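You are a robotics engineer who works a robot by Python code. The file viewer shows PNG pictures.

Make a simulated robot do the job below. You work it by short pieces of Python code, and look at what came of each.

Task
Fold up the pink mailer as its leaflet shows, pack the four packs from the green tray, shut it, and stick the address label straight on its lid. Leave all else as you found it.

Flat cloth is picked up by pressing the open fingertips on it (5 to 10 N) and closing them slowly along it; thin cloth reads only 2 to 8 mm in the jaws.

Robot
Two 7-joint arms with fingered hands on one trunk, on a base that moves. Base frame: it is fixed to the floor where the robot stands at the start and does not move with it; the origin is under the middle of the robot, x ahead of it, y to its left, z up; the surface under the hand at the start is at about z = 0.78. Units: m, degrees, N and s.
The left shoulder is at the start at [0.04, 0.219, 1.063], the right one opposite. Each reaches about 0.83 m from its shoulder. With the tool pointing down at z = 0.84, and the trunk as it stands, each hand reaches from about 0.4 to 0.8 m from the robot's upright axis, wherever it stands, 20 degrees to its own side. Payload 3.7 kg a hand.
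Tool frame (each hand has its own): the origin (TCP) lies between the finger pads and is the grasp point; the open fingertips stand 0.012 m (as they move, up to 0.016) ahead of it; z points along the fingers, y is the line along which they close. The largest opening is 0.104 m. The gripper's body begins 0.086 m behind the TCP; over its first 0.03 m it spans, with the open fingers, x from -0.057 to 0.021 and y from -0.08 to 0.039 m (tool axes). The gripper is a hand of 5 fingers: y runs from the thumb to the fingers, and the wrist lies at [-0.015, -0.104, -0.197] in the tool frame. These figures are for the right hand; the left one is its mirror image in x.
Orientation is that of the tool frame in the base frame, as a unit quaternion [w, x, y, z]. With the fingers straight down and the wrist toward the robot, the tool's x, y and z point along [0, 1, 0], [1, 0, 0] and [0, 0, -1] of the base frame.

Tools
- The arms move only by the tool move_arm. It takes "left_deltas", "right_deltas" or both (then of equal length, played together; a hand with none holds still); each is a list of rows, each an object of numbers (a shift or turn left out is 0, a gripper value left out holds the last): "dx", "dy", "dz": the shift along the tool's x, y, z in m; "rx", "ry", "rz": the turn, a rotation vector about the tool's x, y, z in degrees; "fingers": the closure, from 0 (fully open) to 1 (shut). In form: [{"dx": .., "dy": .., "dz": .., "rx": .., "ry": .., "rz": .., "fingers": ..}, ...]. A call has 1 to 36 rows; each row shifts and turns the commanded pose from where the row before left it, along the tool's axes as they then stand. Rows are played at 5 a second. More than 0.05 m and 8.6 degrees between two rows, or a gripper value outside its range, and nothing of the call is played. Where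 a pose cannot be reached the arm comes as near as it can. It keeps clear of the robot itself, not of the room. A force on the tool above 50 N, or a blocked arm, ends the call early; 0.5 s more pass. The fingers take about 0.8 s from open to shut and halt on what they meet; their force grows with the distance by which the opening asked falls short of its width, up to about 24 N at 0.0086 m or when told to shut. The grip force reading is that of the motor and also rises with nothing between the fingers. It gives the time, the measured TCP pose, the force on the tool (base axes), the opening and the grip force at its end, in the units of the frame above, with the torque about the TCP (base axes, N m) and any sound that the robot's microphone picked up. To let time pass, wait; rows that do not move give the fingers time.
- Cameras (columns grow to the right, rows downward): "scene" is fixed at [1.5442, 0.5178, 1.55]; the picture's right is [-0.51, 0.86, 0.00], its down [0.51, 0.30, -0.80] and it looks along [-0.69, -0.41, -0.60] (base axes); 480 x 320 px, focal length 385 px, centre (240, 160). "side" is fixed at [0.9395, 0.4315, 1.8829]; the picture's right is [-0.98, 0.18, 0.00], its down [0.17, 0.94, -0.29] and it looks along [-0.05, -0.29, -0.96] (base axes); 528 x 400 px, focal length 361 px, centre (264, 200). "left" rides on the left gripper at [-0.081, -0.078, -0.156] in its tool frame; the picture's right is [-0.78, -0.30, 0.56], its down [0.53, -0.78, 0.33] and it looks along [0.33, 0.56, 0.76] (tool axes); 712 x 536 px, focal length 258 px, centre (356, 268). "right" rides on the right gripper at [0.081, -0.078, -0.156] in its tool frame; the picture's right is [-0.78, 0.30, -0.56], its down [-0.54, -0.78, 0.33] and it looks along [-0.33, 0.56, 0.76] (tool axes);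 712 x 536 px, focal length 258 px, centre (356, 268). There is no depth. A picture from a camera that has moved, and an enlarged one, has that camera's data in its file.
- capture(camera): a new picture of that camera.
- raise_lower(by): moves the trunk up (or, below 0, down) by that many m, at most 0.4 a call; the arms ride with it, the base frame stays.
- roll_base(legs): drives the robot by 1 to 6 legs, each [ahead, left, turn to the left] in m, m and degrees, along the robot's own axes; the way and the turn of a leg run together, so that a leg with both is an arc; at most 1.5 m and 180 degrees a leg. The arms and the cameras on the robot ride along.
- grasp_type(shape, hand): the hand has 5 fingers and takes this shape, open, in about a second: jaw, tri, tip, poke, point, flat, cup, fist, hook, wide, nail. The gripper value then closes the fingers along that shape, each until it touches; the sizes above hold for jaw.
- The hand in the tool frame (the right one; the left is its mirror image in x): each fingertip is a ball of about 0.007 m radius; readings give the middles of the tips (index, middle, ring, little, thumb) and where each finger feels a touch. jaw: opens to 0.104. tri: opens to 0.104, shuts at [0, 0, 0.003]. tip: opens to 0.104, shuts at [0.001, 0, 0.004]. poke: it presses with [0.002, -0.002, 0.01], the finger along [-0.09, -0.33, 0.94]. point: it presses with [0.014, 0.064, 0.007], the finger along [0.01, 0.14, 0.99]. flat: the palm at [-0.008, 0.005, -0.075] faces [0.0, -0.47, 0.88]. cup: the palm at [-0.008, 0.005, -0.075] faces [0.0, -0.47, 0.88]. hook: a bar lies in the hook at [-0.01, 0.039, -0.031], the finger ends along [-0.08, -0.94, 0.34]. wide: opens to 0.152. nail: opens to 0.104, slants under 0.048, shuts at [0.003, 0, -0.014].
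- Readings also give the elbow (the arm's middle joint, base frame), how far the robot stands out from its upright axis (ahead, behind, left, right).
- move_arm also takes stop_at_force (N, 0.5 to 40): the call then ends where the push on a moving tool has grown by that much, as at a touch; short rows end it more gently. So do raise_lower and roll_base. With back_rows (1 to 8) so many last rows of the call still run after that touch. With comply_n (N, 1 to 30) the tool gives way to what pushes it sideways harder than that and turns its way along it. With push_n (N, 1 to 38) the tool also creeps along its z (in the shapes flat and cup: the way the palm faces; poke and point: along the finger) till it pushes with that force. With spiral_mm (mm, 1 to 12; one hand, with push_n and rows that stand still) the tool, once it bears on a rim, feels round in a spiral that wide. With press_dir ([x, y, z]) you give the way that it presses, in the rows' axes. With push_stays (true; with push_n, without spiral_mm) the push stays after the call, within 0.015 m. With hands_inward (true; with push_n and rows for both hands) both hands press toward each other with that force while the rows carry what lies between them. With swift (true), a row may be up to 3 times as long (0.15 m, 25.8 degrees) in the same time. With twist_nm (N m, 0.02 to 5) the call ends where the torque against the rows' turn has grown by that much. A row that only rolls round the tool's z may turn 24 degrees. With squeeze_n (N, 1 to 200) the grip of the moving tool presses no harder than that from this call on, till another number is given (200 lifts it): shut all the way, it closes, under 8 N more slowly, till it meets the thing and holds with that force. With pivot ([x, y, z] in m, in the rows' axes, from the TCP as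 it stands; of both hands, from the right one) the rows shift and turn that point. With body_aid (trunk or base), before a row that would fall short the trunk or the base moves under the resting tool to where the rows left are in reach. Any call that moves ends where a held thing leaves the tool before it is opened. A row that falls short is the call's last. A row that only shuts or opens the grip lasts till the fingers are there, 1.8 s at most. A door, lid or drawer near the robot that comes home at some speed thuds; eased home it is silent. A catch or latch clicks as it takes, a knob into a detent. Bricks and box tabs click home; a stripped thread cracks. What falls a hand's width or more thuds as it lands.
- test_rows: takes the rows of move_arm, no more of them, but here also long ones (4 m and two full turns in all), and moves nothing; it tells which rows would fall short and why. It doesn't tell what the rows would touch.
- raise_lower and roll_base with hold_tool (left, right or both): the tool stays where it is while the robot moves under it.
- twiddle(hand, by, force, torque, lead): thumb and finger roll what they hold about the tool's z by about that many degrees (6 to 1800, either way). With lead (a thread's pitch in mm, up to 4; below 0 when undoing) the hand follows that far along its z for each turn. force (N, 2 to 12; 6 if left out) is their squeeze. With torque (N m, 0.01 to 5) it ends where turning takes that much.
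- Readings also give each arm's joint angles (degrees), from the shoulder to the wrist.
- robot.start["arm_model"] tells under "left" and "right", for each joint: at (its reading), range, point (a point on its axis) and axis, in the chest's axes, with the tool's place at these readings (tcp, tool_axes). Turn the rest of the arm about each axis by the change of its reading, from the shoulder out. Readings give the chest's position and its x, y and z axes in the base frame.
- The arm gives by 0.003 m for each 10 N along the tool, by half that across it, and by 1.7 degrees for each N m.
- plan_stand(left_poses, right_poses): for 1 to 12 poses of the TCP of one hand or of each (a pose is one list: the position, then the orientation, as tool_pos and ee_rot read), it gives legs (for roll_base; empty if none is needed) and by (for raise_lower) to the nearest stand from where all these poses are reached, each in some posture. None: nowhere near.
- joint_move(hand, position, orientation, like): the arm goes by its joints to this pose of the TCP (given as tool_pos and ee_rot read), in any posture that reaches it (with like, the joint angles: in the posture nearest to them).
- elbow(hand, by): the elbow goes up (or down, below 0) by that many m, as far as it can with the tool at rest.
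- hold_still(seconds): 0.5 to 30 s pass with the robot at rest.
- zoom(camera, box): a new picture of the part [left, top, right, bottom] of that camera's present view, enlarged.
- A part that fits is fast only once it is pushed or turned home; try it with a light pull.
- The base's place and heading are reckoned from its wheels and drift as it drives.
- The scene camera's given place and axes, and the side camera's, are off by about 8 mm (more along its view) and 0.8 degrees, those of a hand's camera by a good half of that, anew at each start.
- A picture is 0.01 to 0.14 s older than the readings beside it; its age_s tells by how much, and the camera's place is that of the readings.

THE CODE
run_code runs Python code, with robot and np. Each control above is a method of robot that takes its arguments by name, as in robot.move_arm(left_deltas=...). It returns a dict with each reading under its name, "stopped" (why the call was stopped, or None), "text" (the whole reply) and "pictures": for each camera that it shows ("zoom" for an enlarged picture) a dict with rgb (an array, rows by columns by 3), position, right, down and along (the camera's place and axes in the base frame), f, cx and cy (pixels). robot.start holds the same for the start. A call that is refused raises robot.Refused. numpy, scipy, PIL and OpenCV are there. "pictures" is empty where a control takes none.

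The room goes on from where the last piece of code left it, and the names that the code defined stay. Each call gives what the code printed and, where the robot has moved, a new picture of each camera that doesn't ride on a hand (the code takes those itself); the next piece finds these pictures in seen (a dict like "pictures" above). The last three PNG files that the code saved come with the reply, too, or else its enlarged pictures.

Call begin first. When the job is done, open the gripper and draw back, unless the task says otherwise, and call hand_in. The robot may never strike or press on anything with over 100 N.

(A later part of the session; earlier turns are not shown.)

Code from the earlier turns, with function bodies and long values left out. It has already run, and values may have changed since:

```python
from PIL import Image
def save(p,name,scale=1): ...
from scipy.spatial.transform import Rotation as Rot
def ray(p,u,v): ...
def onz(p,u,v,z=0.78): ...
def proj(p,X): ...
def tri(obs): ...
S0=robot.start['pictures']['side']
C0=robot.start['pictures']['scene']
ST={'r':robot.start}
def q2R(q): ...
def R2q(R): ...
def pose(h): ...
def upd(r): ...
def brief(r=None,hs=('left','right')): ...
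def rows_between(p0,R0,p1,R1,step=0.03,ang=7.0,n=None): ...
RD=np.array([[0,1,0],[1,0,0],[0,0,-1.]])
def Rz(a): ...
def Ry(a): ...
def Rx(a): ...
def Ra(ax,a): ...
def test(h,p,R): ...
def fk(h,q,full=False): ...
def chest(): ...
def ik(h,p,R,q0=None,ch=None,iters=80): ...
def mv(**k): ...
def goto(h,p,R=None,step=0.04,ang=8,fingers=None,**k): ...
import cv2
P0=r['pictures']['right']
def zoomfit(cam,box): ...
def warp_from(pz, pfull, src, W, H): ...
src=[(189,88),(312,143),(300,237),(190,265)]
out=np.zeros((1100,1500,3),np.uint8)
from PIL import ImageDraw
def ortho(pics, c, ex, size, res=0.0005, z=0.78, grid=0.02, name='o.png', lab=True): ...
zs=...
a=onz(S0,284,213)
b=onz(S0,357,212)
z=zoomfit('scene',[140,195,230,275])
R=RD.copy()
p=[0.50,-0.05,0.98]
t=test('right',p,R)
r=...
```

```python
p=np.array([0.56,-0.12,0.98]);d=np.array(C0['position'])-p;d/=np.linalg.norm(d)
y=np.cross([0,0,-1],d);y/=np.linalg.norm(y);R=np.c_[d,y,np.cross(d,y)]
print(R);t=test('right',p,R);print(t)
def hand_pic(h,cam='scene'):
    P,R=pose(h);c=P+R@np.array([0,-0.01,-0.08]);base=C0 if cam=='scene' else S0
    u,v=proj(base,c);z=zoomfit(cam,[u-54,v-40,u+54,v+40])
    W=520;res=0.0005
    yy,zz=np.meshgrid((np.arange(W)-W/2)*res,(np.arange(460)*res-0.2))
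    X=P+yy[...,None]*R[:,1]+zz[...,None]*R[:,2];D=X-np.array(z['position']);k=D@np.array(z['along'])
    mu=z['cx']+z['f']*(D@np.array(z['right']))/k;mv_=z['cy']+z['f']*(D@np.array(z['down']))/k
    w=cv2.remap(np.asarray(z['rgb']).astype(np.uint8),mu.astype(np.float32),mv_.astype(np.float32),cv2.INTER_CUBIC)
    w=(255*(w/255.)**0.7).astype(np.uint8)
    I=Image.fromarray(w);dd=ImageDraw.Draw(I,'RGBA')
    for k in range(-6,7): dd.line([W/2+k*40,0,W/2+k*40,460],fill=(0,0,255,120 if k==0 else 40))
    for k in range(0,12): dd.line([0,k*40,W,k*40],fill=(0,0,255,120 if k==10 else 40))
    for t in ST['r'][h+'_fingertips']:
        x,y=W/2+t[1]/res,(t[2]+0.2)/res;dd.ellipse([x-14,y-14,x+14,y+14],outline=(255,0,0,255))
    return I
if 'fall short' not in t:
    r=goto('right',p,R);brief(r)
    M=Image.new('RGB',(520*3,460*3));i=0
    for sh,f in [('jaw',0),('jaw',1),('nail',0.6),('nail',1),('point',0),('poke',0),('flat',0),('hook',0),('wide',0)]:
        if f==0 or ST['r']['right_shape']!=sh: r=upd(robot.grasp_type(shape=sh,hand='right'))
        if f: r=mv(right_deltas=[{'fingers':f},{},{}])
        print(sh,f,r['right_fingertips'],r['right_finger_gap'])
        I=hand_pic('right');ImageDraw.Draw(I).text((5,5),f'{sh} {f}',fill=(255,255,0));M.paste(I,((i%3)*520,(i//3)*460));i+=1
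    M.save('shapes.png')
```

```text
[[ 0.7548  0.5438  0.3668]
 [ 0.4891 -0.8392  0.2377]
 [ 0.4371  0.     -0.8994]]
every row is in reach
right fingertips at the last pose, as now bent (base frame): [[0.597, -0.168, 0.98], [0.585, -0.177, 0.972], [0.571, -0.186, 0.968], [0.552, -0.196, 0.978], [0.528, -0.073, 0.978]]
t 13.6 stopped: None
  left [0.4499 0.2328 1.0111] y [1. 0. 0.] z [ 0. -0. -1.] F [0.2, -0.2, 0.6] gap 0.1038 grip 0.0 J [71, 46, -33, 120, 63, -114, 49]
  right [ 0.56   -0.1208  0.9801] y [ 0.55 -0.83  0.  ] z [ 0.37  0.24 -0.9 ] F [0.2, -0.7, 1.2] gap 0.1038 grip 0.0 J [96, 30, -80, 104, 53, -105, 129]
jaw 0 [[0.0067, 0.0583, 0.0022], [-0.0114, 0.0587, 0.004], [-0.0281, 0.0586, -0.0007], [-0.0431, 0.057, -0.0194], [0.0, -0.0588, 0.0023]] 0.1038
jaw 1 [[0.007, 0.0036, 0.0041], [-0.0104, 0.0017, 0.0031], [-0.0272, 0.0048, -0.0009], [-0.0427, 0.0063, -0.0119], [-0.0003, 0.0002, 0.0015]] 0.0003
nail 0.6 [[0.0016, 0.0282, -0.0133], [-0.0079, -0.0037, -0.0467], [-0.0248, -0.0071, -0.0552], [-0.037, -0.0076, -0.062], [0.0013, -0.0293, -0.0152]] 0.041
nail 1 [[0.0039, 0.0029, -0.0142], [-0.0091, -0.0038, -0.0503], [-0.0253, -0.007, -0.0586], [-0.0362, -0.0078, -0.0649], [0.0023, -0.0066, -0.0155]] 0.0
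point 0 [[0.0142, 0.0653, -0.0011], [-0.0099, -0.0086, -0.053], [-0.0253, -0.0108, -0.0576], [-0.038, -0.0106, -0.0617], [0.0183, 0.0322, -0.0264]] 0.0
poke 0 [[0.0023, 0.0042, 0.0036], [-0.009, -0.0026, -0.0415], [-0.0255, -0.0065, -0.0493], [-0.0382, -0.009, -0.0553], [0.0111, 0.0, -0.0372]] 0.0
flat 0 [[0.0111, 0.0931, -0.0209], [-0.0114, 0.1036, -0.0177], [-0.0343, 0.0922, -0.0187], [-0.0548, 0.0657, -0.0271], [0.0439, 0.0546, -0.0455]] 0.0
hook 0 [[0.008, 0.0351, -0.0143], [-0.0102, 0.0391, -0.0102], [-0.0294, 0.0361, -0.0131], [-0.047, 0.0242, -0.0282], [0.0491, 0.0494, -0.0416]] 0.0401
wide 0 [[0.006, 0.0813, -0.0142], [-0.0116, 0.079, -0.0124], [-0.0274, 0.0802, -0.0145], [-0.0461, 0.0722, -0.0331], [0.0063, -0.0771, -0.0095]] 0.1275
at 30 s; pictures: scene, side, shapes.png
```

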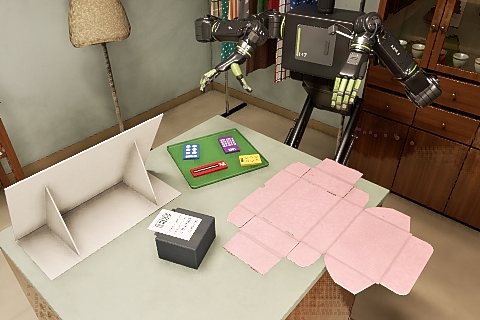

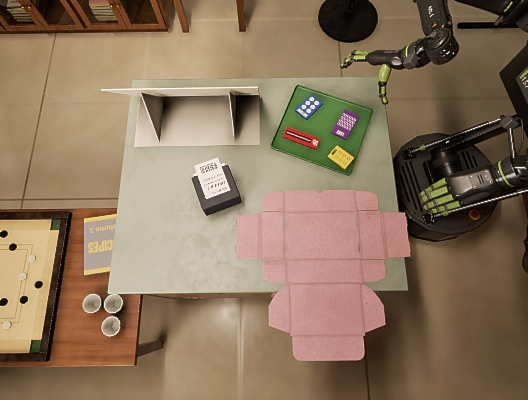

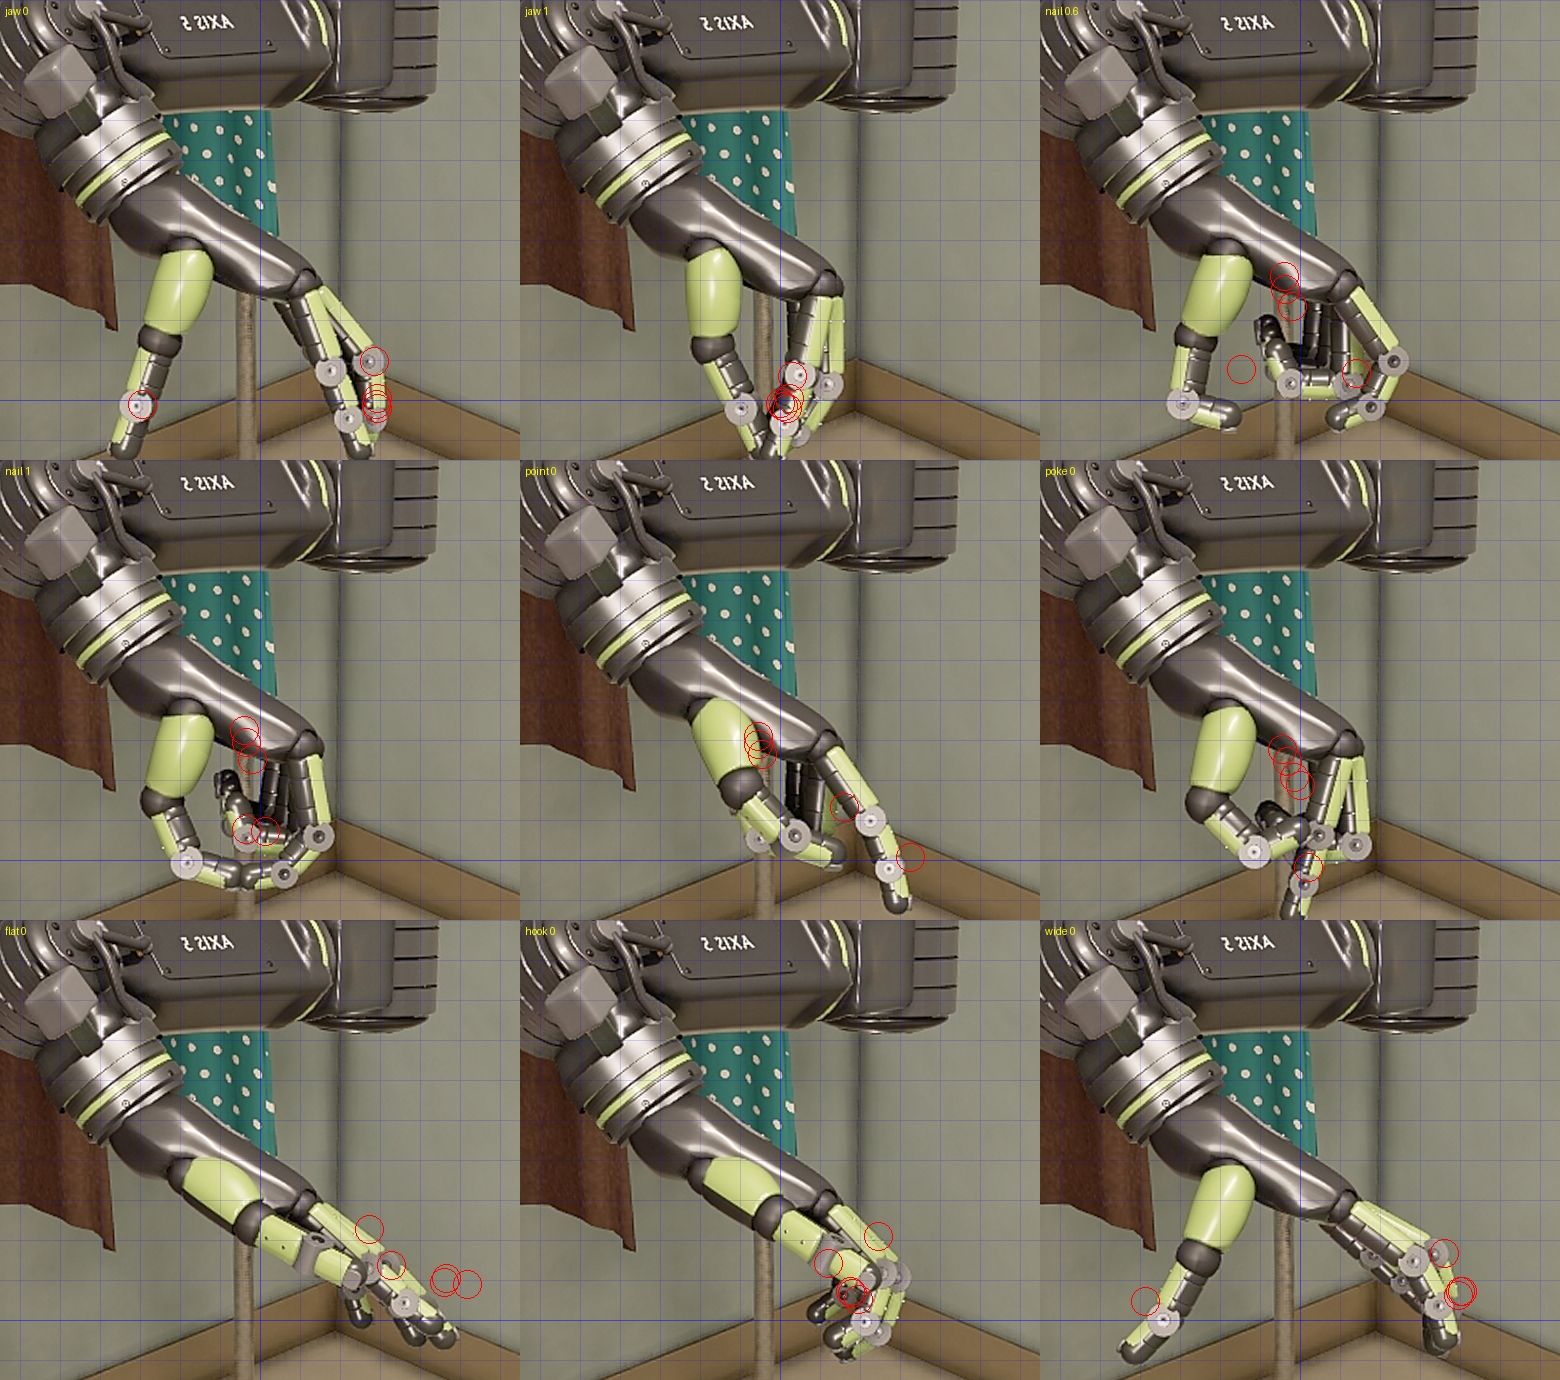

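```python
r=upd(robot.grasp_type(shape='jaw',hand='right'))
r=goto('right',[0.47,-0.21,1.0],Ry(-15)@RD);r=goto('left',[0.47,0.21,1.0],Ry(-15)@RD);brief(r);print(r['stands out'],r['robot x, y, heading'])
for z in (0.0,0.15,0.3): print(z,onz(S0,393,185,z),onz(S0,447,133,z),onz(S0,447,241,z))
z=zoomfit('side',[380,110,528,260]);save(z,'z.png',1.5)
r=robot.capture(camera='right'); save(r['pictures']['right'],'r.png');PR=r['pictures']['right']
r=robot.capture(camera='left'); save(r['pictures']['left'],'l.png');PL=r['pictures']['left']
```

```text
t 35.4 stopped: None
  left [0.4682 0.2104 1.0014] y [0.97 0.   0.26] z [ 0.26 -0.   -0.97] F [-0.2, 0.3, 0.3] gap 0.1038 grip 0.0 J [70, 51, -42, 130, 51, -100, 57]
  right [ 0.4706 -0.2103  0.9997] y [ 0.97 -0.    0.25] z [ 0.25 -0.   -0.97] F [0.1, -0.5, -0.4] gap 0.0975 grip 0.0 J [103, 61, -81, 130, 59, -82, 69]
[0.54, 0.4, 0.533, 0.553] [0.0022, -0.002, 0.2]
0.0 [ 0.1177 -0.0932  0.    ] [-0.2804 -0.3443  0.    ] [-0.0735  0.2602  0.    ]
0.15 [ 0.1832 -0.0514  0.15  ] [-0.1832 -0.2825  0.15  ] [0.0072 0.2739 0.15  ]
0.3 [ 0.2486 -0.0096  0.3   ] [-0.086  -0.2207  0.3   ] [0.0879 0.2875 0.3   ]
at 36 s; pictures: scene, side, z.png, r.png, l.png
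```

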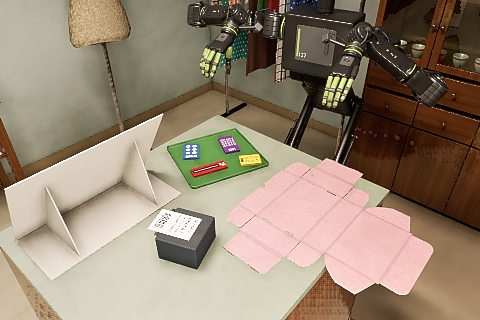

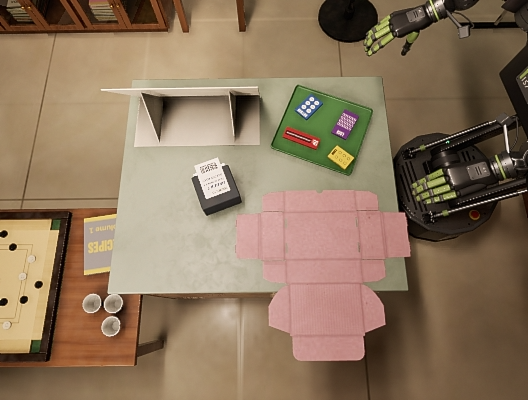

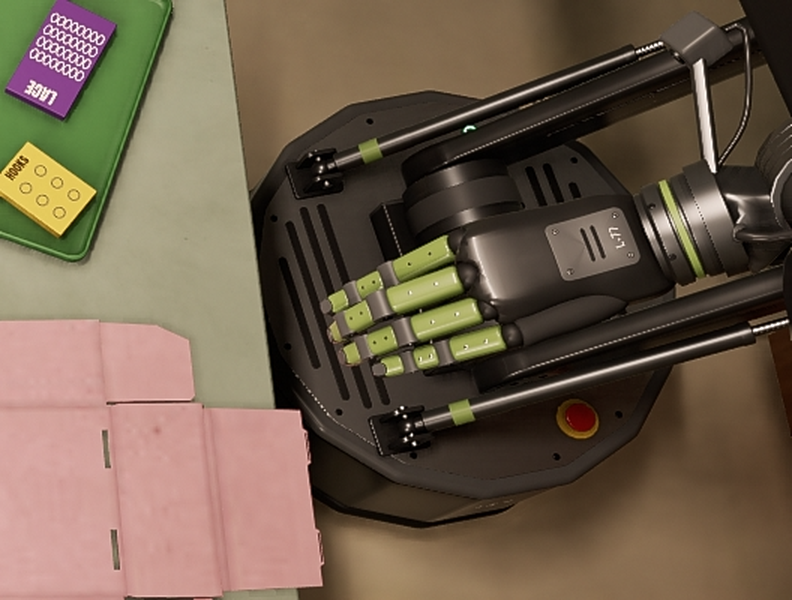

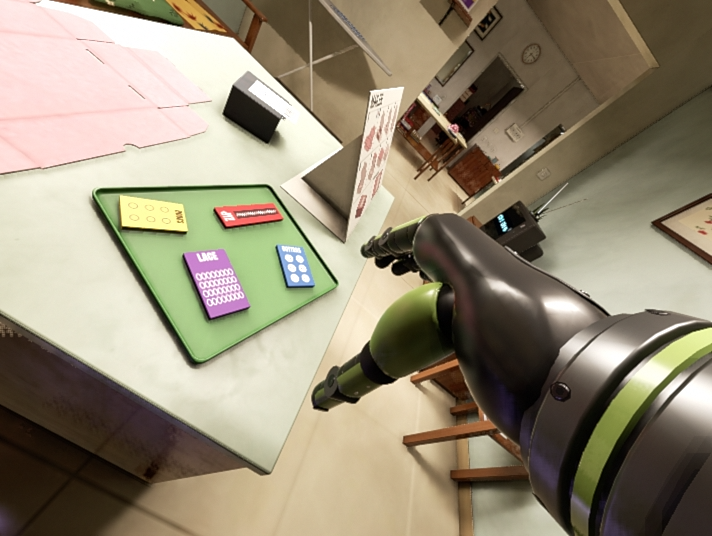

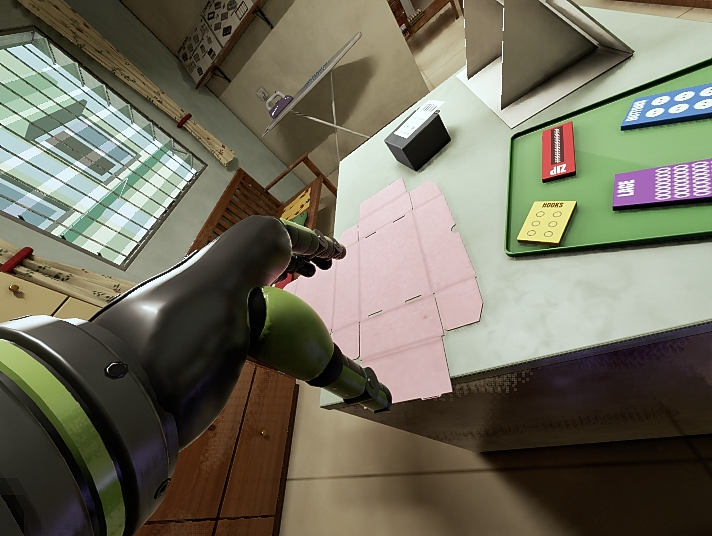

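```python
r=upd(robot.roll_base(legs=[[0,0,-10.2],[0.07,0.367,0]]));brief(r);print(r['robot x, y, heading'],r['chest position'],r['stands out'])
r=upd(robot.raise_lower(by=0.08));brief(r);print(r['robot x, y, heading'],r['chest position'],r['stands out'],r['chest axes'])
r=robot.capture(camera='right'); save(r['pictures']['right'],'r.png');PR=r['pictures']['right']
r=robot.capture(camera='left'); save(r['pictures']['left'],'l.png');PL=r['pictures']['left']
```

```text
t 42.0 stopped: None
  left [0.6343 0.4753 1.0017] y [ 0.95 -0.17  0.26] z [ 0.26 -0.05 -0.97] F [0.6, 0.3, -0.7] gap 0.1038 grip 0.1 J [70, 51, -42, 130, 51, -100, 57]
  right [0.5617 0.0596 0.9992] y [ 0.95 -0.17  0.26] z [ 0.25 -0.05 -0.97] F [0.6, 0.0, -0.2] gap 0.0975 grip 0.1 J [103, 61, -81, 130, 59, -82, 69]
[0.1372, 0.3493, -10.0] [0.1378, 0.3495, 1.0593] [0.541, 0.399, 0.534, 0.552]
t 43.6 stopped: None
  left [0.6342 0.4746 1.0816] y [ 0.95 -0.17  0.26] z [ 0.26 -0.04 -0.97] F [-1.1, 0.2, 1.0] gap 0.1038 grip 0.1 J [71, 52, -42, 130, 51, -101, 57]
  right [0.5618 0.06   1.0793] y [ 0.95 -0.17  0.26] z [ 0.25 -0.05 -0.97] F [0.7, -0.7, 0.5] gap 0.0975 grip 0.0 J [103, 62, -81, 130, 60, -82, 69]
[0.1373, 0.3494, -10.0] [0.1368, 0.3481, 1.1395] [0.541, 0.359, 0.534, 0.553] [[0.9848, -0.1739, -0.0016], [0.1739, 0.9848, 0.0], [0.0016, -0.0003, 1.0]]
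at 44 s; pictures: scene, side, r.png, l.png
```

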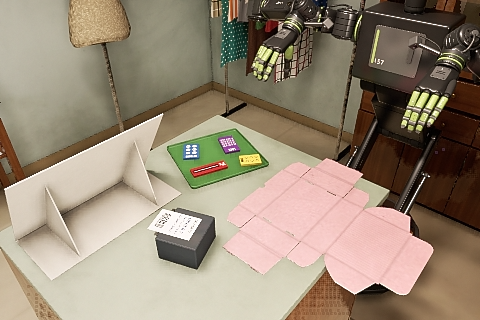

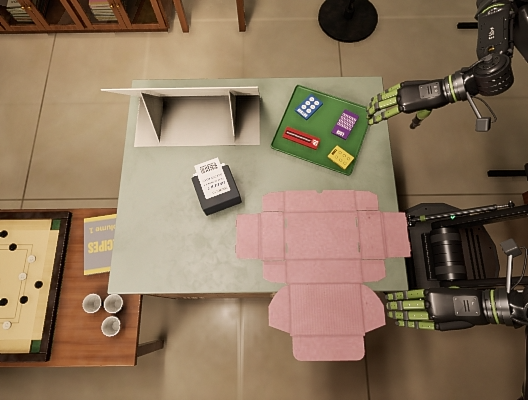

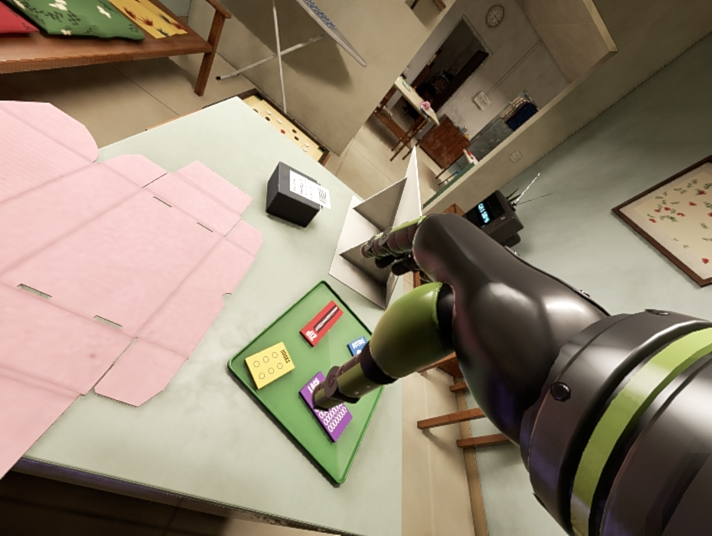

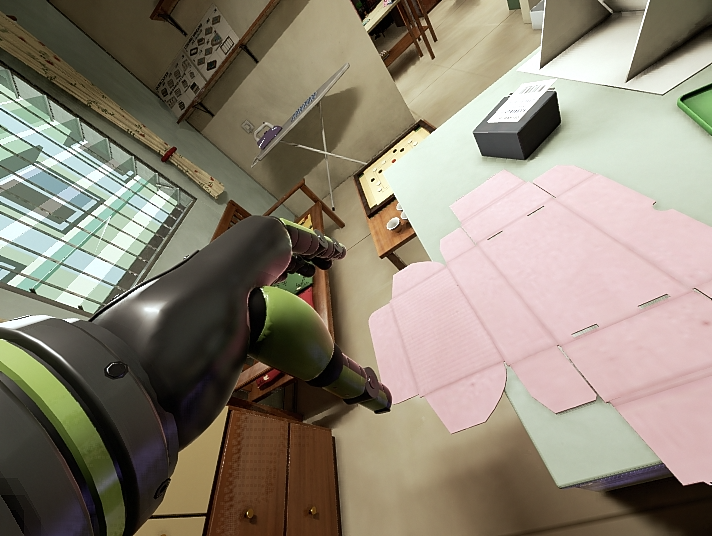

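```python
WO=np.array([0.509,0.454,0.]);WR=Rz(-10)
def w2b(p): return WO+WR@np.array(p,float)
def b2w(p): return WR.T@(np.array(p,float)-WO)
def wpose(h): p,R=pose(h);return b2w(p),WR.T@R
def wtips(h): p,R=wpose(h);return p+np.array(ST['r'][h+'_fingertips'])@R.T
def wb(r=None,hs=('left','right')):
    r=r or ST['r'];print('t',r['t'],'stopped:',r['stopped'])
    for h in hs:
        R=WR.T@q2R(r[h+'_ee_rot'])
        print(' ',h,b2w(r[h+'_tool_pos']),'y',R[:,1].round(2),'z',R[:,2].round(2),'F',(WR.T@np.array(r[h+'_ft_force'])).round(1),'gap',r[h+'_finger_gap'],'grip',r[h+'_grip_force'],'J',np.round(r[h+'_joint angles']).astype(int).tolist())
    for l in r['text'].split('\n'):
        if l.strip() and (':' not in l or any(k in l for k in('sound','touch','short','click','heard','feel'))): print('  >>',l[:300])
def wgo(h,p,R=None,**k): return goto(h,w2b(p),None if R is None else WR@R,**k)
def wtest(h,p,R): return test(h,w2b(p),WR@R).split('\n')[0]
def wik(h,p,R,q0=None): return ik(h,w2b(p),WR@R,q0)
def wcam(p,name):
    q=dict(p);q['position']=b2w(p['position'])
    for k in('right','down','along'): q[k]=WR.T@np.array(p[k])
    q['name']=name;return q
def snapraw(c): return wcam(robot.capture(camera=c)['pictures'][c],c)
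views=[]
def take(h):
    p=snapraw(h);p['tool']=wpose(h);views.append(p);return p
take('left');take('right')
for pl,Rl,pr,Rr in [([0.12,0.05,0.95],Ry(-10)@RD,[0.12,-0.36,0.95],Ry(-10)@RD),
                    ([0.25,0.08,0.92],Rz(-30)@Ry(-5)@RD,[0.22,-0.38,0.92],Rz(30)@Ry(-5)@RD),
                    ([0.28,0.02,1.0],Rz(10)@Ry(-5)@RD,[0.25,-0.36,1.0],Rz(-10)@Ry(-5)@RD)]:
    for h,p,R in(('left',pl,Rl),('right',pr,Rr)):
        t=wtest(h,p,R)
        if 'short' in t: print(h,t);continue
        r=wgo(h,p,R)
    upd(robot.hold_still(seconds=0.5));take('left');take('right');wb()
M=Image.new('RGB',(356*4,268*2))
for i,v in enumerate(views): M.paste(Image.fromarray(np.asarray(v['rgb']).astype(np.uint8)).resize((356,268)),((i//2)*356,(i%2)*268))
M.save('m.png')
```

```text
t 50.2 stopped: None
  left [0.1195 0.0496 0.9514] y [0.98 0.   0.18] z [ 0.18  0.   -0.98] F [0.2 0.1 0.3] gap 0.1038 grip 0.1 J [52, 56, -48, 131, 38, -86, 59]
  right [ 0.1182 -0.3612  0.9506] y [0.99 0.   0.17] z [ 0.17  0.   -0.99] F [ 0.6 -0.8 -0.2] gap 0.0975 grip 0.0 J [88, 59, -90, 131, 42, -76, 78]
t 54.4 stopped: None
  left [0.2505 0.078  0.9165] y [ 0.86 -0.5   0.09] z [ 0.08 -0.05 -1.  ] F [-0.5 -0.6 -0.3] gap 0.1038 grip 0.2 J [59, 48, -50, 86, 70, -62, -2]
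  right [ 0.2195 -0.3813  0.9204] y [0.86 0.5  0.09] z [ 0.08  0.05 -1.  ] F [0.5 0.5 0.4] gap 0.0975 grip 0.1 J [86, 55, -92, 97, 76, -44, 17]
t 59.3 stopped: None
  left [0.279  0.0212 1.0021] y [0.98 0.17 0.09] z [ 0.09  0.02 -1.  ] F [-0.1  0.4  0.1] gap 0.1038 grip 0.0 J [73, 31, -55, 88, 38, -89, 50]
  right [ 0.2515 -0.3576  0.9999] y [ 0.98 -0.18  0.09] z [ 0.09 -0.01 -1.  ] F [-0.1 -0.3  0.5] gap 0.0975 grip 0.1 J [96, 41, -90, 96, 56, -76, 69]
at 59 s; pictures: scene, side, m.png
```

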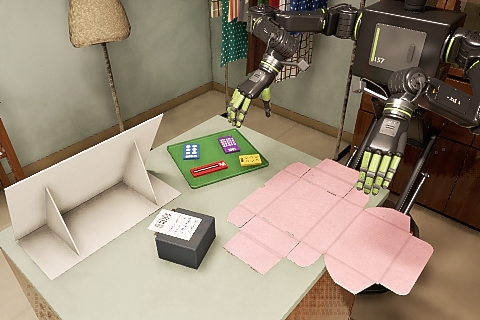

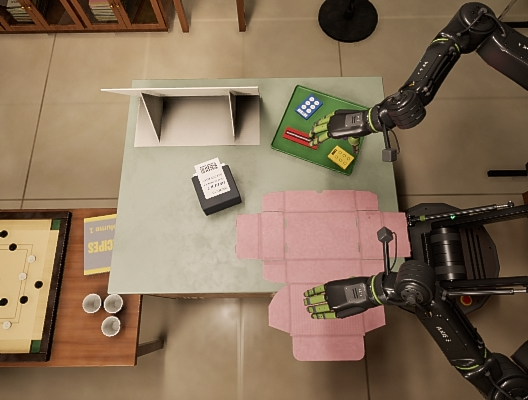

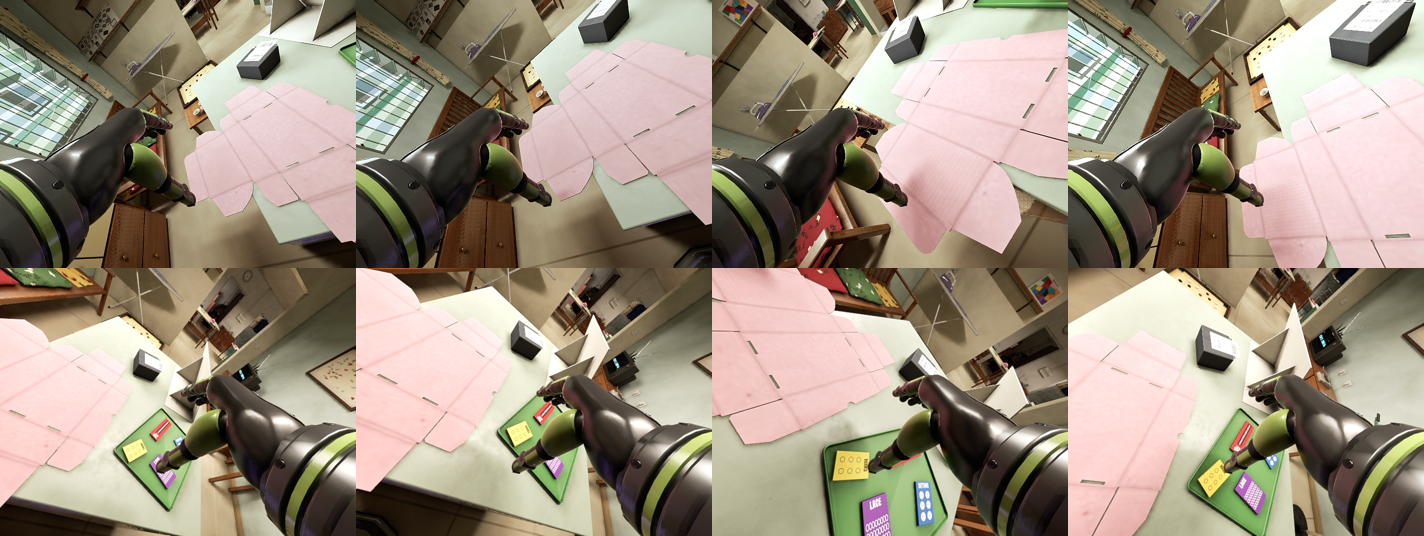

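```python
from scipy.optimize import least_squares
def rect(p,c,half,res=0.0005,z=0.782):
    n=int(2*half/res);g=(np.arange(n)-(n-1)/2)*res;uu,vv=np.meshgrid(g,-g)
    X=np.stack([c[0]+uu,c[1]+vv,np.full_like(uu,z)],-1);D=X-p['position'];k=D@p['along']
    mu=p['cx']+p['f']*(D@p['right'])/k-0.5;m2=p['cy']+p['f']*(D@p['down'])/k-0.5
    im=np.asarray(p['rgb']).astype(np.float32)
    ok=(k>0).all() and mu.min()>0 and m2.min()>0 and mu.max()<im.shape[1]-1 and m2.max()<im.shape[0]-1
    w=cv2.remap(im,mu.astype(np.float32),m2.astype(np.float32),cv2.INTER_CUBIC)
    return (w[...,0]-w[...,1])/(w.sum(-1)+30),ok
zsW=[wcam(z,'side') for z in zs]
oc=b2w([0.72,0.30,0])[:2];print(oc)
FE=np.array([(-99,-15),(-99,-95),(122,-15),(122,-95),(12,-197),(-172,-184),(196,-183),(-173,73),(196,74),(-177,21),(199,21),(-175,-132),(199,-131),(277,14),(277,-123),(-100,92),(124,93)])/1000+oc
sceneW=wcam(C0,'scene')
obs=[]
refs=[]
for i,f in enumerate(FE):
    for z in zsW:
        t,ok=rect(z,f,0.02)
        if ok: break
    refs.append(t);obs.append((z,i,proj(z,[*f,0.782])))
for v in views+[sceneW]:
    row=[]
    for i,f in enumerate(FE):
        s,ok=rect(v,f,0.05 if v['name']=='scene' else 0.04)
        if not ok: continue
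        m=cv2.matchTemplate(s,refs[i],cv2.TM_CCOEFF_NORMED);_,sc,_,loc=cv2.minMaxLoc(m)
        off=(np.array(loc)-(m.shape[0]-1)/2)*0.0005*np.array([1,-1])
        if sc>0.75: obs.append((v,i,proj(v,[*(f+off),0.782])));row.append((i,(off*1000).round().astype(int).tolist()))
    print(v['name'],row)
def corr(p,x):
    q=dict(p);R=np.c_[p['right'],p['down'],p['along']];U,_,Vt=np.linalg.svd(R);R=U@Vt
    q['position']=p['position']+R@x[:3];R=R@Rot.from_rotvec(x[3:]).as_matrix()
    q['right'],q['down'],q['along']=R.T;return q
names=['left','right','side','scene'];extra=[]
def resid(x,zprior=(0.782,0.005)):
    C={n:x[6*i:6*i+6] for i,n in enumerate(names)};z0=x[24];F=x[25:].reshape(-1,2);out=[]
    for v,i,uv in obs:
        out+=list((proj(corr(v,C[v['name']]),[*F[i],z0])-uv)/(1.0 if v['name']!='scene' else 0.5))
    for v,X,uv,s in extra: out+=list((proj(corr(v,C[v['name']]),X)-uv)/s)
    for n in names:
        out+=list(C[n][:3]/(0.004 if n in names[:2] else 0.012))+list(C[n][3:]/np.radians(0.4 if n in names[:2] else 0.9))
    out.append((z0-zprior[0])/zprior[1]);return np.array(out)
x0=np.r_[np.zeros(24),0.782,FE.ravel()]
sol=least_squares(resid,x0,loss='soft_l1');X=sol.x
print(np.median(abs(sol.fun)),X[24]);print(X[:24].reshape(4,6));print((X[25:].reshape(-1,2)-FE)*1000)
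```

```text
[ 0.2345 -0.115 ]
left [(0, [20, 14]), (6, [20, 14]), (7, [20, 12]), (8, [20, 14]), (10, [20, 14]), (12, [20, 14]), (13, [20, 14]), (14, [20, 14]), (15, [20, 14]), (16, [20, 14])]
right [(4, [19, 10]), (5, [20, 12]), (6, [18, 8]), (8, [20, 10]), (10, [20, 10]), (12, [20, 8]), (13, [20, 10]), (14, [20, 8]), (16, [20, 8])]
left [(6, [18, 16]), (7, [20, 12]), (8, [20, 14]), (10, [19, 14]), (12, [17, 15]), (13, [19, 14]), (14, [18, 14]), (15, [20, 13]), (16, [19, 13])]
right [(4, [19, 10]), (5, [20, 12]), (6, [19, 9]), (8, [20, 10]), (10, [20, 10]), (11, [20, 12]), (12, [20, 8]), (13, [20, 10]), (14, [20, 8]), (16, [20, 9])]
left [(4, [20, 14]), (6, [18, 12]), (8, [20, 10]), (10, [20, 10]), (12, [18, 12]), (13, [20, 10]), (14, [20, 10]), (16, [19, 10])]
right [(2, [18, 11]), (3, [18, 11]), (4, [19, 12]), (6, [20, 12]), (8, [20, 12]), (10, [20, 12]), (12, [20, 12]), (13, [20, 12]), (14, [20, 10]), (16, [20, 11])]
left [(8, [18, 14]), (10, [17, 15]), (12, [17, 16]), (13, [18, 14]), (14, [17, 15]), (16, [18, 14])]
right [(4, [20, 11]), (6, [20, 10]), (10, [20, 11]), (12, [20, 9]), (13, [20, 11]), (14, [20, 10])]
scene [(3, [28, 18]), (4, [30, 23]), (5, [30, 28]), (6, [25, 20]), (7, [30, 14]), (8, [26, 12]), (9, [30, 19]), (10, [26, 14]), (11, [30, 24]), (12, [27, 18]), (13, [24, 13]), (14, [24, 16]), (15, [30, 16]), (16, [30, 12])]
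0.22016351229200382 0.7816110019713263
[[ 0.0017  0.0011 -0.0034 -0.002   0.0046 -0.004 ]
 [-0.0002  0.0032  0.0001  0.0035 -0.004  -0.0033]
 [-0.0033  0.0039 -0.0006 -0.0058 -0.0104 -0.0006]
 [ 0.0282 -0.0057 -0.011   0.0049 -0.0253  0.002 ]]
[[15.8926  9.8898]
 [16.3084 10.1955]
 [14.8878 10.2037]
 [15.2808 10.4106]
 [16.3182 10.699 ]
 [17.2775 10.976 ]
 [15.3987 10.9244]
 [15.7991  8.7431]
 [14.4124 10.3827]
 [16.1823  9.4966]
 [14.6567 10.6733]
 [16.9857 10.4995]
 [15.3983 10.5493]
 [14.5843 10.893 ]
 [15.2243 10.517 ]
 [15.4849  9.4691]
 [14.8458  9.5394]]
at 59 s; pictures: none, as the robot has not moved
```

```python
obs=[o for o in obs if o[0]['name']=='side']
for v in views+[sceneW]:
    row=[];sh=np.array([0.03,0.018]) if v['name']=='scene' else np.array([0.021,0.012])
    for i,f in enumerate(FE):
        s,ok=rect(v,f+sh,0.036)
        if not ok: continue
        m=cv2.matchTemplate(s,refs[i],cv2.TM_CCOEFF_NORMED);_,sc,_,loc=cv2.minMaxLoc(m)
        off=sh+(np.array(loc)-(m.shape[0]-1)/2)*0.0005*np.array([1,-1])
        if sc>0.75: obs.append((v,i,proj(v,[*(f+off),0.782])));row.append((i,(off*1000).round().astype(int).tolist()))
    print(v['name'],row)
sol=least_squares(resid,x0,loss='soft_l1');X=sol.x
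print(np.median(abs(sol.fun)),X[24]);print(X[:24].reshape(4,6));print(((X[25:].reshape(-1,2)-FE)*1000).round(1).tolist())
```

```text
left [(0, [21, 14]), (6, [20, 14]), (7, [22, 13]), (8, [21, 14]), (9, [22, 14]), (10, [20, 14]), (12, [20, 14]), (13, [21, 14]), (14, [20, 14]), (15, [22, 14]), (16, [20, 14])]
right [(1, [22, 10]), (4, [19, 10]), (5, [22, 11]), (6, [19, 8]), (8, [23, 10]), (10, [20, 10]), (11, [22, 11]), (12, [20, 8]), (13, [20, 10]), (14, [20, 8]), (16, [22, 9])]
left [(6, [18, 16]), (7, [21, 13]), (8, [20, 14]), (9, [21, 14]), (10, [19, 14]), (12, [17, 15]), (13, [19, 14]), (14, [18, 14]), (15, [20, 13]), (16, [19, 13])]
right [(4, [19, 10]), (5, [22, 11]), (6, [19, 9]), (8, [23, 10]), (10, [22, 10]), (11, [22, 12]), (12, [20, 8]), (13, [21, 10]), (14, [20, 8]), (16, [22, 10])]
left [(4, [20, 14]), (6, [19, 12]), (8, [20, 10]), (10, [20, 10]), (12, [19, 12]), (13, [20, 10]), (14, [20, 10]), (15, [22, 10]), (16, [19, 10])]
right [(0, [21, 12]), (1, [21, 13]), (2, [18, 11]), (3, [18, 11]), (4, [19, 12]), (6, [20, 12]), (8, [20, 12]), (10, [20, 12]), (12, [20, 12]), (13, [20, 12]), (14, [20, 10]), (16, [20, 11])]
left [(8, [18, 14]), (10, [17, 15]), (12, [17, 16]), (13, [18, 14]), (14, [17, 15]), (15, [20, 14]), (16, [18, 14])]
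right [(4, [20, 11]), (6, [20, 10]), (10, [20, 11]), (12, [20, 9]), (13, [20, 11]), (14, [20, 10])]
scene [(3, [28, 18]), (4, [32, 23]), (5, [38, 26]), (6, [25, 20]), (7, [38, 16]), (8, [26, 12]), (9, [38, 19]), (10, [26, 14]), (11, [40, 24]), (12, [27, 18]), (13, [24, 13]), (14, [24, 16]), (15, [36, 16]), (16, [30, 12])]
0.2108714653509196 0.7826341487036467
[[ 0.0019  0.0002 -0.0044 -0.0034  0.0036 -0.004 ]
 [-0.0004  0.0028 -0.0015  0.0029 -0.003  -0.0041]
 [-0.0022  0.0079  0.0009 -0.0023 -0.0112 -0.0006]
 [ 0.0129 -0.0012 -0.0122  0.0101 -0.0117 -0.0062]]
[[16.6, 9.8], [17.0, 10.2], [14.7, 10.2], [14.9, 10.6], [16.0, 11.0], [17.9, 10.8], [15.0, 11.3], [16.6, 8.8], [14.2, 10.0], [17.0, 9.5], [14.2, 10.7], [17.7, 10.7], [15.0, 10.8], [14.1, 10.9], [14.8, 10.7], [16.1, 9.1], [14.5, 9.5]]
at 59 s; pictures: none, as the robot has not moved
```

```python
CC={n:X[6*i:6*i+6].copy() for i,n in enumerate(names)}
def snap(c): return corr(snapraw(c),CC[c])
def wzoom(c,box): return corr(wcam(robot.zoom(camera=c,box=[float(b) for b in box])['pictures']['zoom'],c),CC[c])
def fixed(c): return corr(wcam(S0 if c=='side' else C0,c),CC[c])
def zoomat(c,P,half):
    p=fixed(c) if c in('side','scene') else snap(c)
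    u,v=proj(p,P);hp=half*p['f']/((np.array(P)-p['position'])@p['along']);H,W=p['rgb'].shape[:2];a=H/W
    hp=min(hp,W/2);u=np.clip(u,hp,W-hp);v=np.clip(v,hp*a,H-hp*a)
    return wzoom(c,[u-hp,v-hp*a,u+hp,v+hp*a])
def toI(p,g=1.0):
    a=np.asarray(p['rgb']).astype(np.float32)
    return Image.fromarray((255*(a/255)**g).clip(0,255).astype(np.uint8))
def mark(I,p,pts,rad=0.007,col=(255,0,0)):
    d=ImageDraw.Draw(I)
    for P in pts:
        k=(np.array(P)-p['position'])@p['along']
        if k<=0: continue
        u,v=proj(p,P);r_=rad*p['f']/k;d.ellipse([u-r_,v-r_,u+r_,v+r_],outline=col)
    return I
def sheet(ims,name,cols=2):
    w=max(i.width for i in ims);h=max(i.height for i in ims);n=len(ims);M=Image.new('RGB',(w*min(cols,n),h*((n+cols-1)//cols)))
    for k,i in enumerate(ims): M.paste(i,((k%cols)*w,(k//cols)*h))
    M.save(name)
def wshift(h,d,step=0.01,**k):
    p,R=wpose(h);d=np.array(d,float);n=max(1,int(np.ceil(np.linalg.norm(d)/step-1e-9)));e=R.T@d/n
    return mv(**{h+'_deltas':[dict(dx=float(e[0]),dy=float(e[1]),dz=float(e[2])) for _ in range(n)]},**k)
wgo('left',[0.15,0.10,1.0],Ry(-10)@RD)
upd(robot.grasp_type(shape='poke',hand='right'))
ims=[];touch=[]
for P in ([0.33,-0.335],[0.262,-0.16],[0.04,-0.05]):
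    wgo('right',[P[0],P[1],0.84],RD);wgo('right',[P[0],P[1],0.806],RD)
    r=wshift('right',[0,0,-0.024],step=0.002,stop_at_force=2.5);wb(r,['right']);T=wtips('right')[0];print('tip',T)
    for c in('side','scene'):
        z=zoomat(c,T,0.09);ims.append(mark(toI(z,0.7),z,[T]).crop((z['rgb'].shape[1]//2-130,z['rgb'].shape[0]//2-130,z['rgb'].shape[1]//2+130,z['rgb'].shape[0]//2+130)));touch.append((z,T))
    wshift('right',[0,0,0.05],step=0.025)
sheet(ims,'m.png',6)
```

```text
t 69.9 stopped: stopped in row 10 (right hand): the force on the tool changed by as much as was asked; the commanded pose now lies on the row's line, as far along as the tool got
  right [ 0.3289 -0.3356  0.7908] y [ 1.   -0.   -0.01] z [-0.01  0.   -1.  ] F [0.5 0.1 0.2] gap 0.0002 grip 0.0 J [76, 24, -94, 57, 57, -47, 48]
tip [ 0.3272 -0.3325  0.7887]
t 75.8 stopped: stopped in row 8 (right hand): the force on the tool changed by as much as was asked; the commanded pose now lies on the row's line, as far along as the tool got
  right [ 0.2651 -0.1592  0.7948] y [1. 0. 0.] z [ 0.  0. -1.] F [ 0.8 -0.8 -0.7] gap 0.0002 grip 0.0 J [77, 8, -97, 67, 45, -62, 74]
tip [ 0.2631 -0.1572  0.7927]
t 81.7 stopped: stopped in row 9 (right hand): the force on the tool changed by as much as was asked; the commanded pose now lies on the row's line, as far along as the tool got
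  right [ 0.0401 -0.0517  0.7895] y [ 1.    0.01 -0.01] z [-0.01 -0.   -1.  ] F [-0.  -0.3 -0.1] gap 0.0002 grip 0.1 J [65, -2, -96, 98, 29, -96, 100]
tip [ 0.0393 -0.0489  0.7875]
at 83 s; pictures: scene, side, m.png
```

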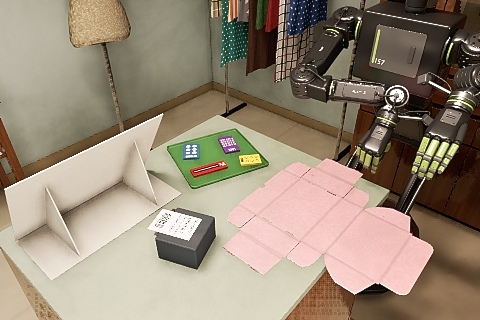

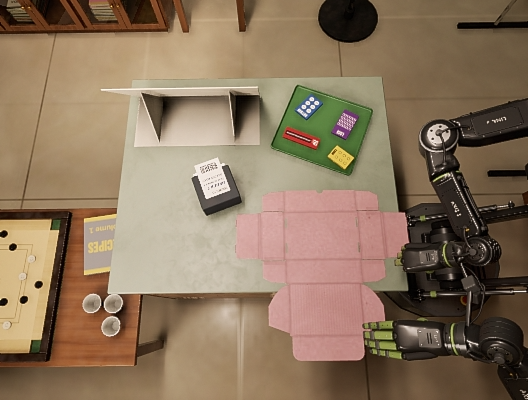

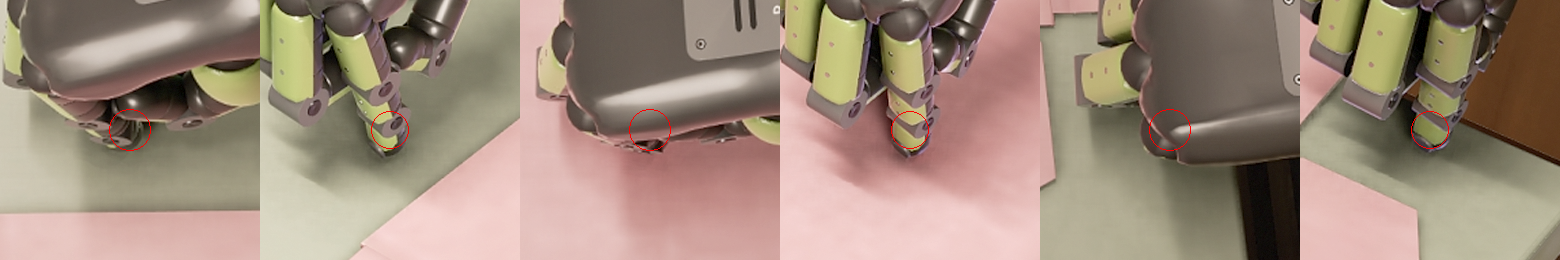

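```python
ZT=0.780;TH=0.0025
BC=np.array([0.2618,-0.1598])
wgo('right',[0.15,-0.30,0.92],RD)
upd(robot.grasp_type(shape='nail',hand='right'))
R=Rz(90)@RD;p=[0.29,-0.31,0.86]
print(wtest('right',p,R),wik('right',p,R))
print(wtest('left',[0.24,-0.125,0.80],RD),wik('left',[0.24,-0.125,0.80],RD))
wb()
```

```text
right hand would fall short: row 8 (row 8: the arm is stretched; short by 0.005 m and 3.0 degrees; no clear posture reaches the last pose from here; it does with the base 0.1 m ahead and 0.0 to the left; it does with the tool turned by [-5.0, -30.0, 0.0] degrees about the base axes; with body_aid the robot looks for a place from which the rows are in reach) (array([ 81.3989,   3.8178, -57.9778,   3.    ,  95.2054, -84.9765, -95.3273]), np.float64(0.009277859955202084), np.float64(0.26290729431967996), array([0.4473, 0.0688, 1.1044]))
every row is in reach (array([ 59.796 ,  16.7567, -70.9266,  79.3395,  28.1966, -73.4204,  60.7437]), np.float64(1.5265566588595902e-16), np.float64(1.5596622598314712e-14), array([0.4924, 0.5846, 0.9915]))
t 85.6 stopped: None
  left [0.1501 0.1007 1.0014] y [0.99 0.01 0.17] z [ 0.17  0.   -0.99] F [-0.1 -0.   0.3] gap 0.1038 grip 0.1 J [60, 62, -45, 122, 50, -82, 50]
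  right [ 0.1473 -0.2987  0.9209] y [ 1. -0.  0.] z [ 0.  0. -1.] F [0.7 0.3 0.3] gap 0.0946 grip 0.1 J [78, 42, -80, 116, 47, -84, 72]
at 86 s; pictures: scene, side
```

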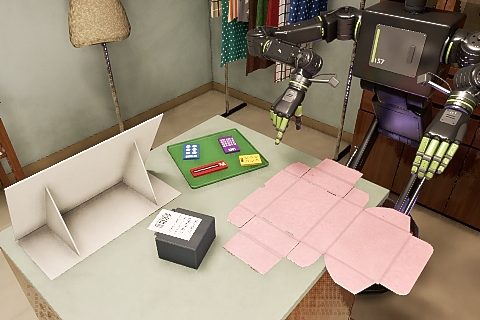

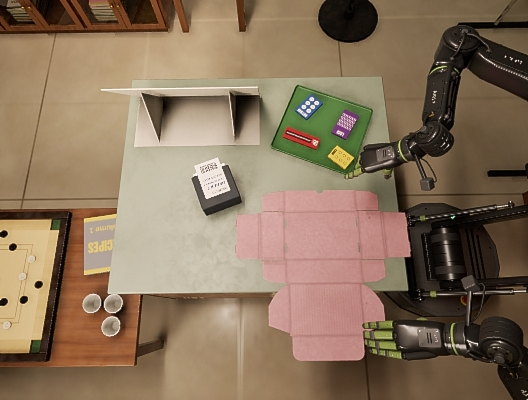

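```python
R=Rz(90)@RD;p=[0.20,-0.305,0.87]
t=wtest('right',p,R);print(t,wik('right',p,R))
if 'short' not in t:
    wgo('right',p,R,fingers=0.6)
    wgo('left',[0.26,-0.115,0.90],RD,fingers=0.5)
    wgo('left',[0.26,-0.125,0.805],RD)
    r=wshift('left',[0,0,-0.02],step=0.003,stop_at_force=2.5);wb(r)
    r=mv(left_deltas=[{}]*6,push_n=7,push_stays=True);wb(r);print(wtips('left'));print(wtips('right'))
    z=zoomat('right',[0.2,-0.29,0.80],0.12);mark(toI(z),z,wtips('right')[[0,4]]).save('a.png')
    z=zoomat('scene',[0.22,-0.22,0.84],0.2);mark(toI(z),z,wtips('right')[[0,4]]).save('b.png')
```

```text
every row is in reach (array([ 69.1323,  32.3707, -65.3795,  67.2286, 101.1425, -76.3771, -62.4598]), np.float64(2.237726045655905e-16), np.float64(6.804424212886439e-14), array([ 0.3687, -0.07  ,  1.0504]))
t 93.5 stopped: stopped in row 5 (left hand): the force on the tool changed by as much as was asked; the commanded pose now lies on the row's line, as far along as the tool got
  left [ 0.2577 -0.1249  0.795 ] y [ 1. -0. -0.] z [-0. -0. -1.] F [ 0.2 -0.5  0.5] gap 0.0521 grip 0.1 J [58, 15, -66, 75, 26, -72, 56]
  right [ 0.2009 -0.3073  0.8698] y [ 0.  1. -0.] z [ 0. -0. -1.] F [-0.2  0.3 -0.2] gap 0.0418 grip 0.0 J [74, 34, -73, 68, 107, -73, -63]
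t 95.2 stopped: None
  left [ 0.2579 -0.1253  0.7949] y [ 1.   -0.    0.01] z [ 0.01 -0.   -1.  ] F [-0.4  0.9  7.5] gap 0.0517 grip 0.0 J [58, 15, -66, 75, 26, -72, 56]
  right [ 0.2004 -0.3073  0.8702] y [ 0.  1. -0.] z [ 0. -0. -1.] F [-0.2 -0.4  0.9] gap 0.0418 grip 0.1 J [74, 34, -73, 68, 107, -73, -63]
  >> left_touch: [[-0.0107, 0.0358, 0.0118], [0.0083, 0.032, 0.0124], -, -, [-0.0034, -0.0381, 0.0114]]
[[ 0.2913 -0.1312  0.7913]
 [ 0.2912 -0.1148  0.7918]
 [ 0.292  -0.0986  0.7951]
 [ 0.2934 -0.0823  0.8071]
 [ 0.2238 -0.1252  0.7922]]
[[ 0.1986 -0.2789  0.884 ]
 [ 0.209  -0.3111  0.9173]
 [ 0.2247 -0.3133  0.9258]
 [ 0.2369 -0.3151  0.9313]
 [ 0.1988 -0.3362  0.8854]]
at 95 s; pictures: scene, side, a.png, b.png
```

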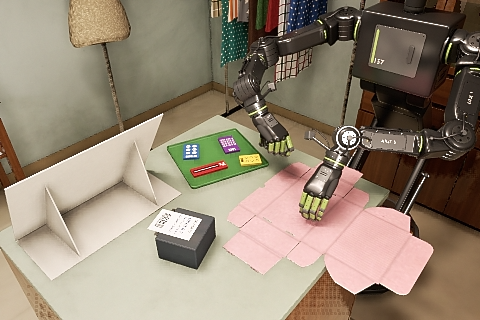

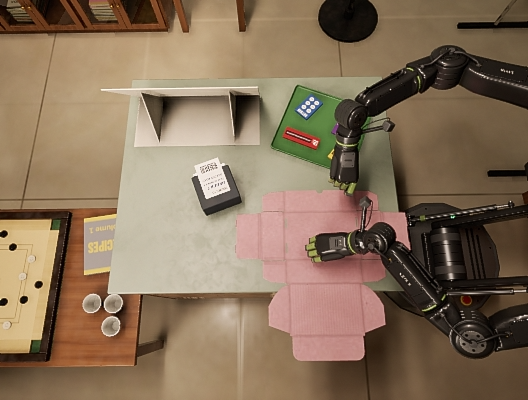

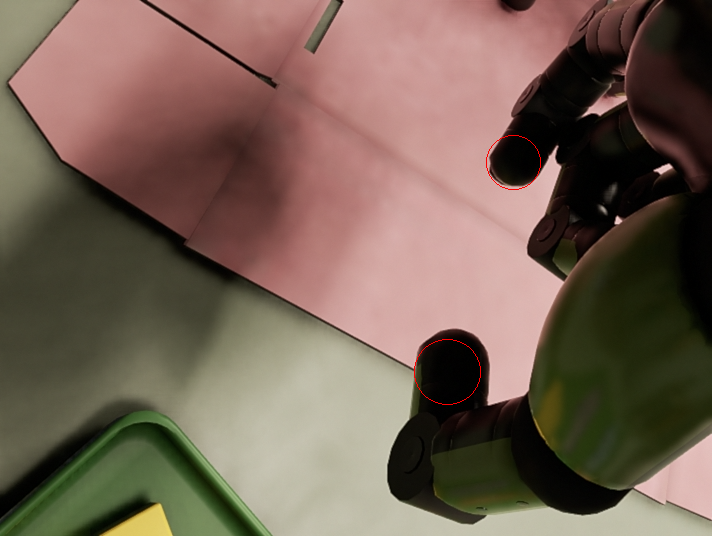

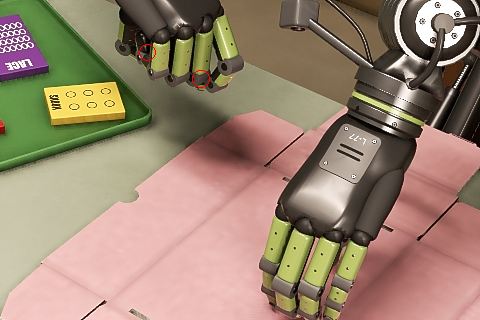

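```python
def tipgo(h,i,P,R,**k):
    t=np.array(ST['r'][h+'_fingertips'][i]);return wgo(h,np.array(P)-R@t,R,**k)
R=Rx(4)@Rz(90)@RD
tipgo('right',4,[0.22,-0.322,0.802],R)
r=wshift('right',[0,0,-0.02],step=0.002,stop_at_force=2.0);wb(r);print(wtips('right')[[0,4]])
z=zoomat('right',[0.22,-0.31,0.79],0.07);mark(toI(z,0.6),z,wtips('right')[[0,4]]).save('a.png')
z=zoomat('scene',[0.22,-0.31,0.79],0.09);mark(toI(z,0.7),z,wtips('right')[[0,4]]).save('b.png')
z=zoomat('left',[0.22,-0.31,0.79],0.08);mark(toI(z,0.7),z,wtips('right')[[0,4]]).save('c.png')
```

```text
t 99.1 stopped: stopped in row 9 (right hand): the force on the tool changed by as much as was asked; the commanded pose now lies on the row's line, as far along as the tool got
  left [ 0.26   -0.1252  0.7947] y [ 1.   -0.01  0.01] z [ 0.01 -0.   -1.  ] F [0.  1.  8.8] gap 0.0527 grip 0.0 J [58, 14, -66, 75, 26, -72, 56]
  right [ 0.2228 -0.2903  0.7736] y [-0.    1.    0.07] z [-0.    0.07 -1.  ] F [-0.3 -0.2  0.7] gap 0.0418 grip 0.1 J [65, 24, -70, 48, 107, -69, -79]
  >> left_touch: [-, [0.008, 0.0321, 0.0118], -, -, [-0.0037, -0.0388, 0.0128]]
  >> right_touch: [-, -, -, -, [-0.0012, -0.0313, -0.0071]]
[[ 0.221  -0.263   0.7894]
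 [ 0.2213 -0.3203  0.7867]]
at 99 s; pictures: scene, side, a.png, b.png, c.png
```

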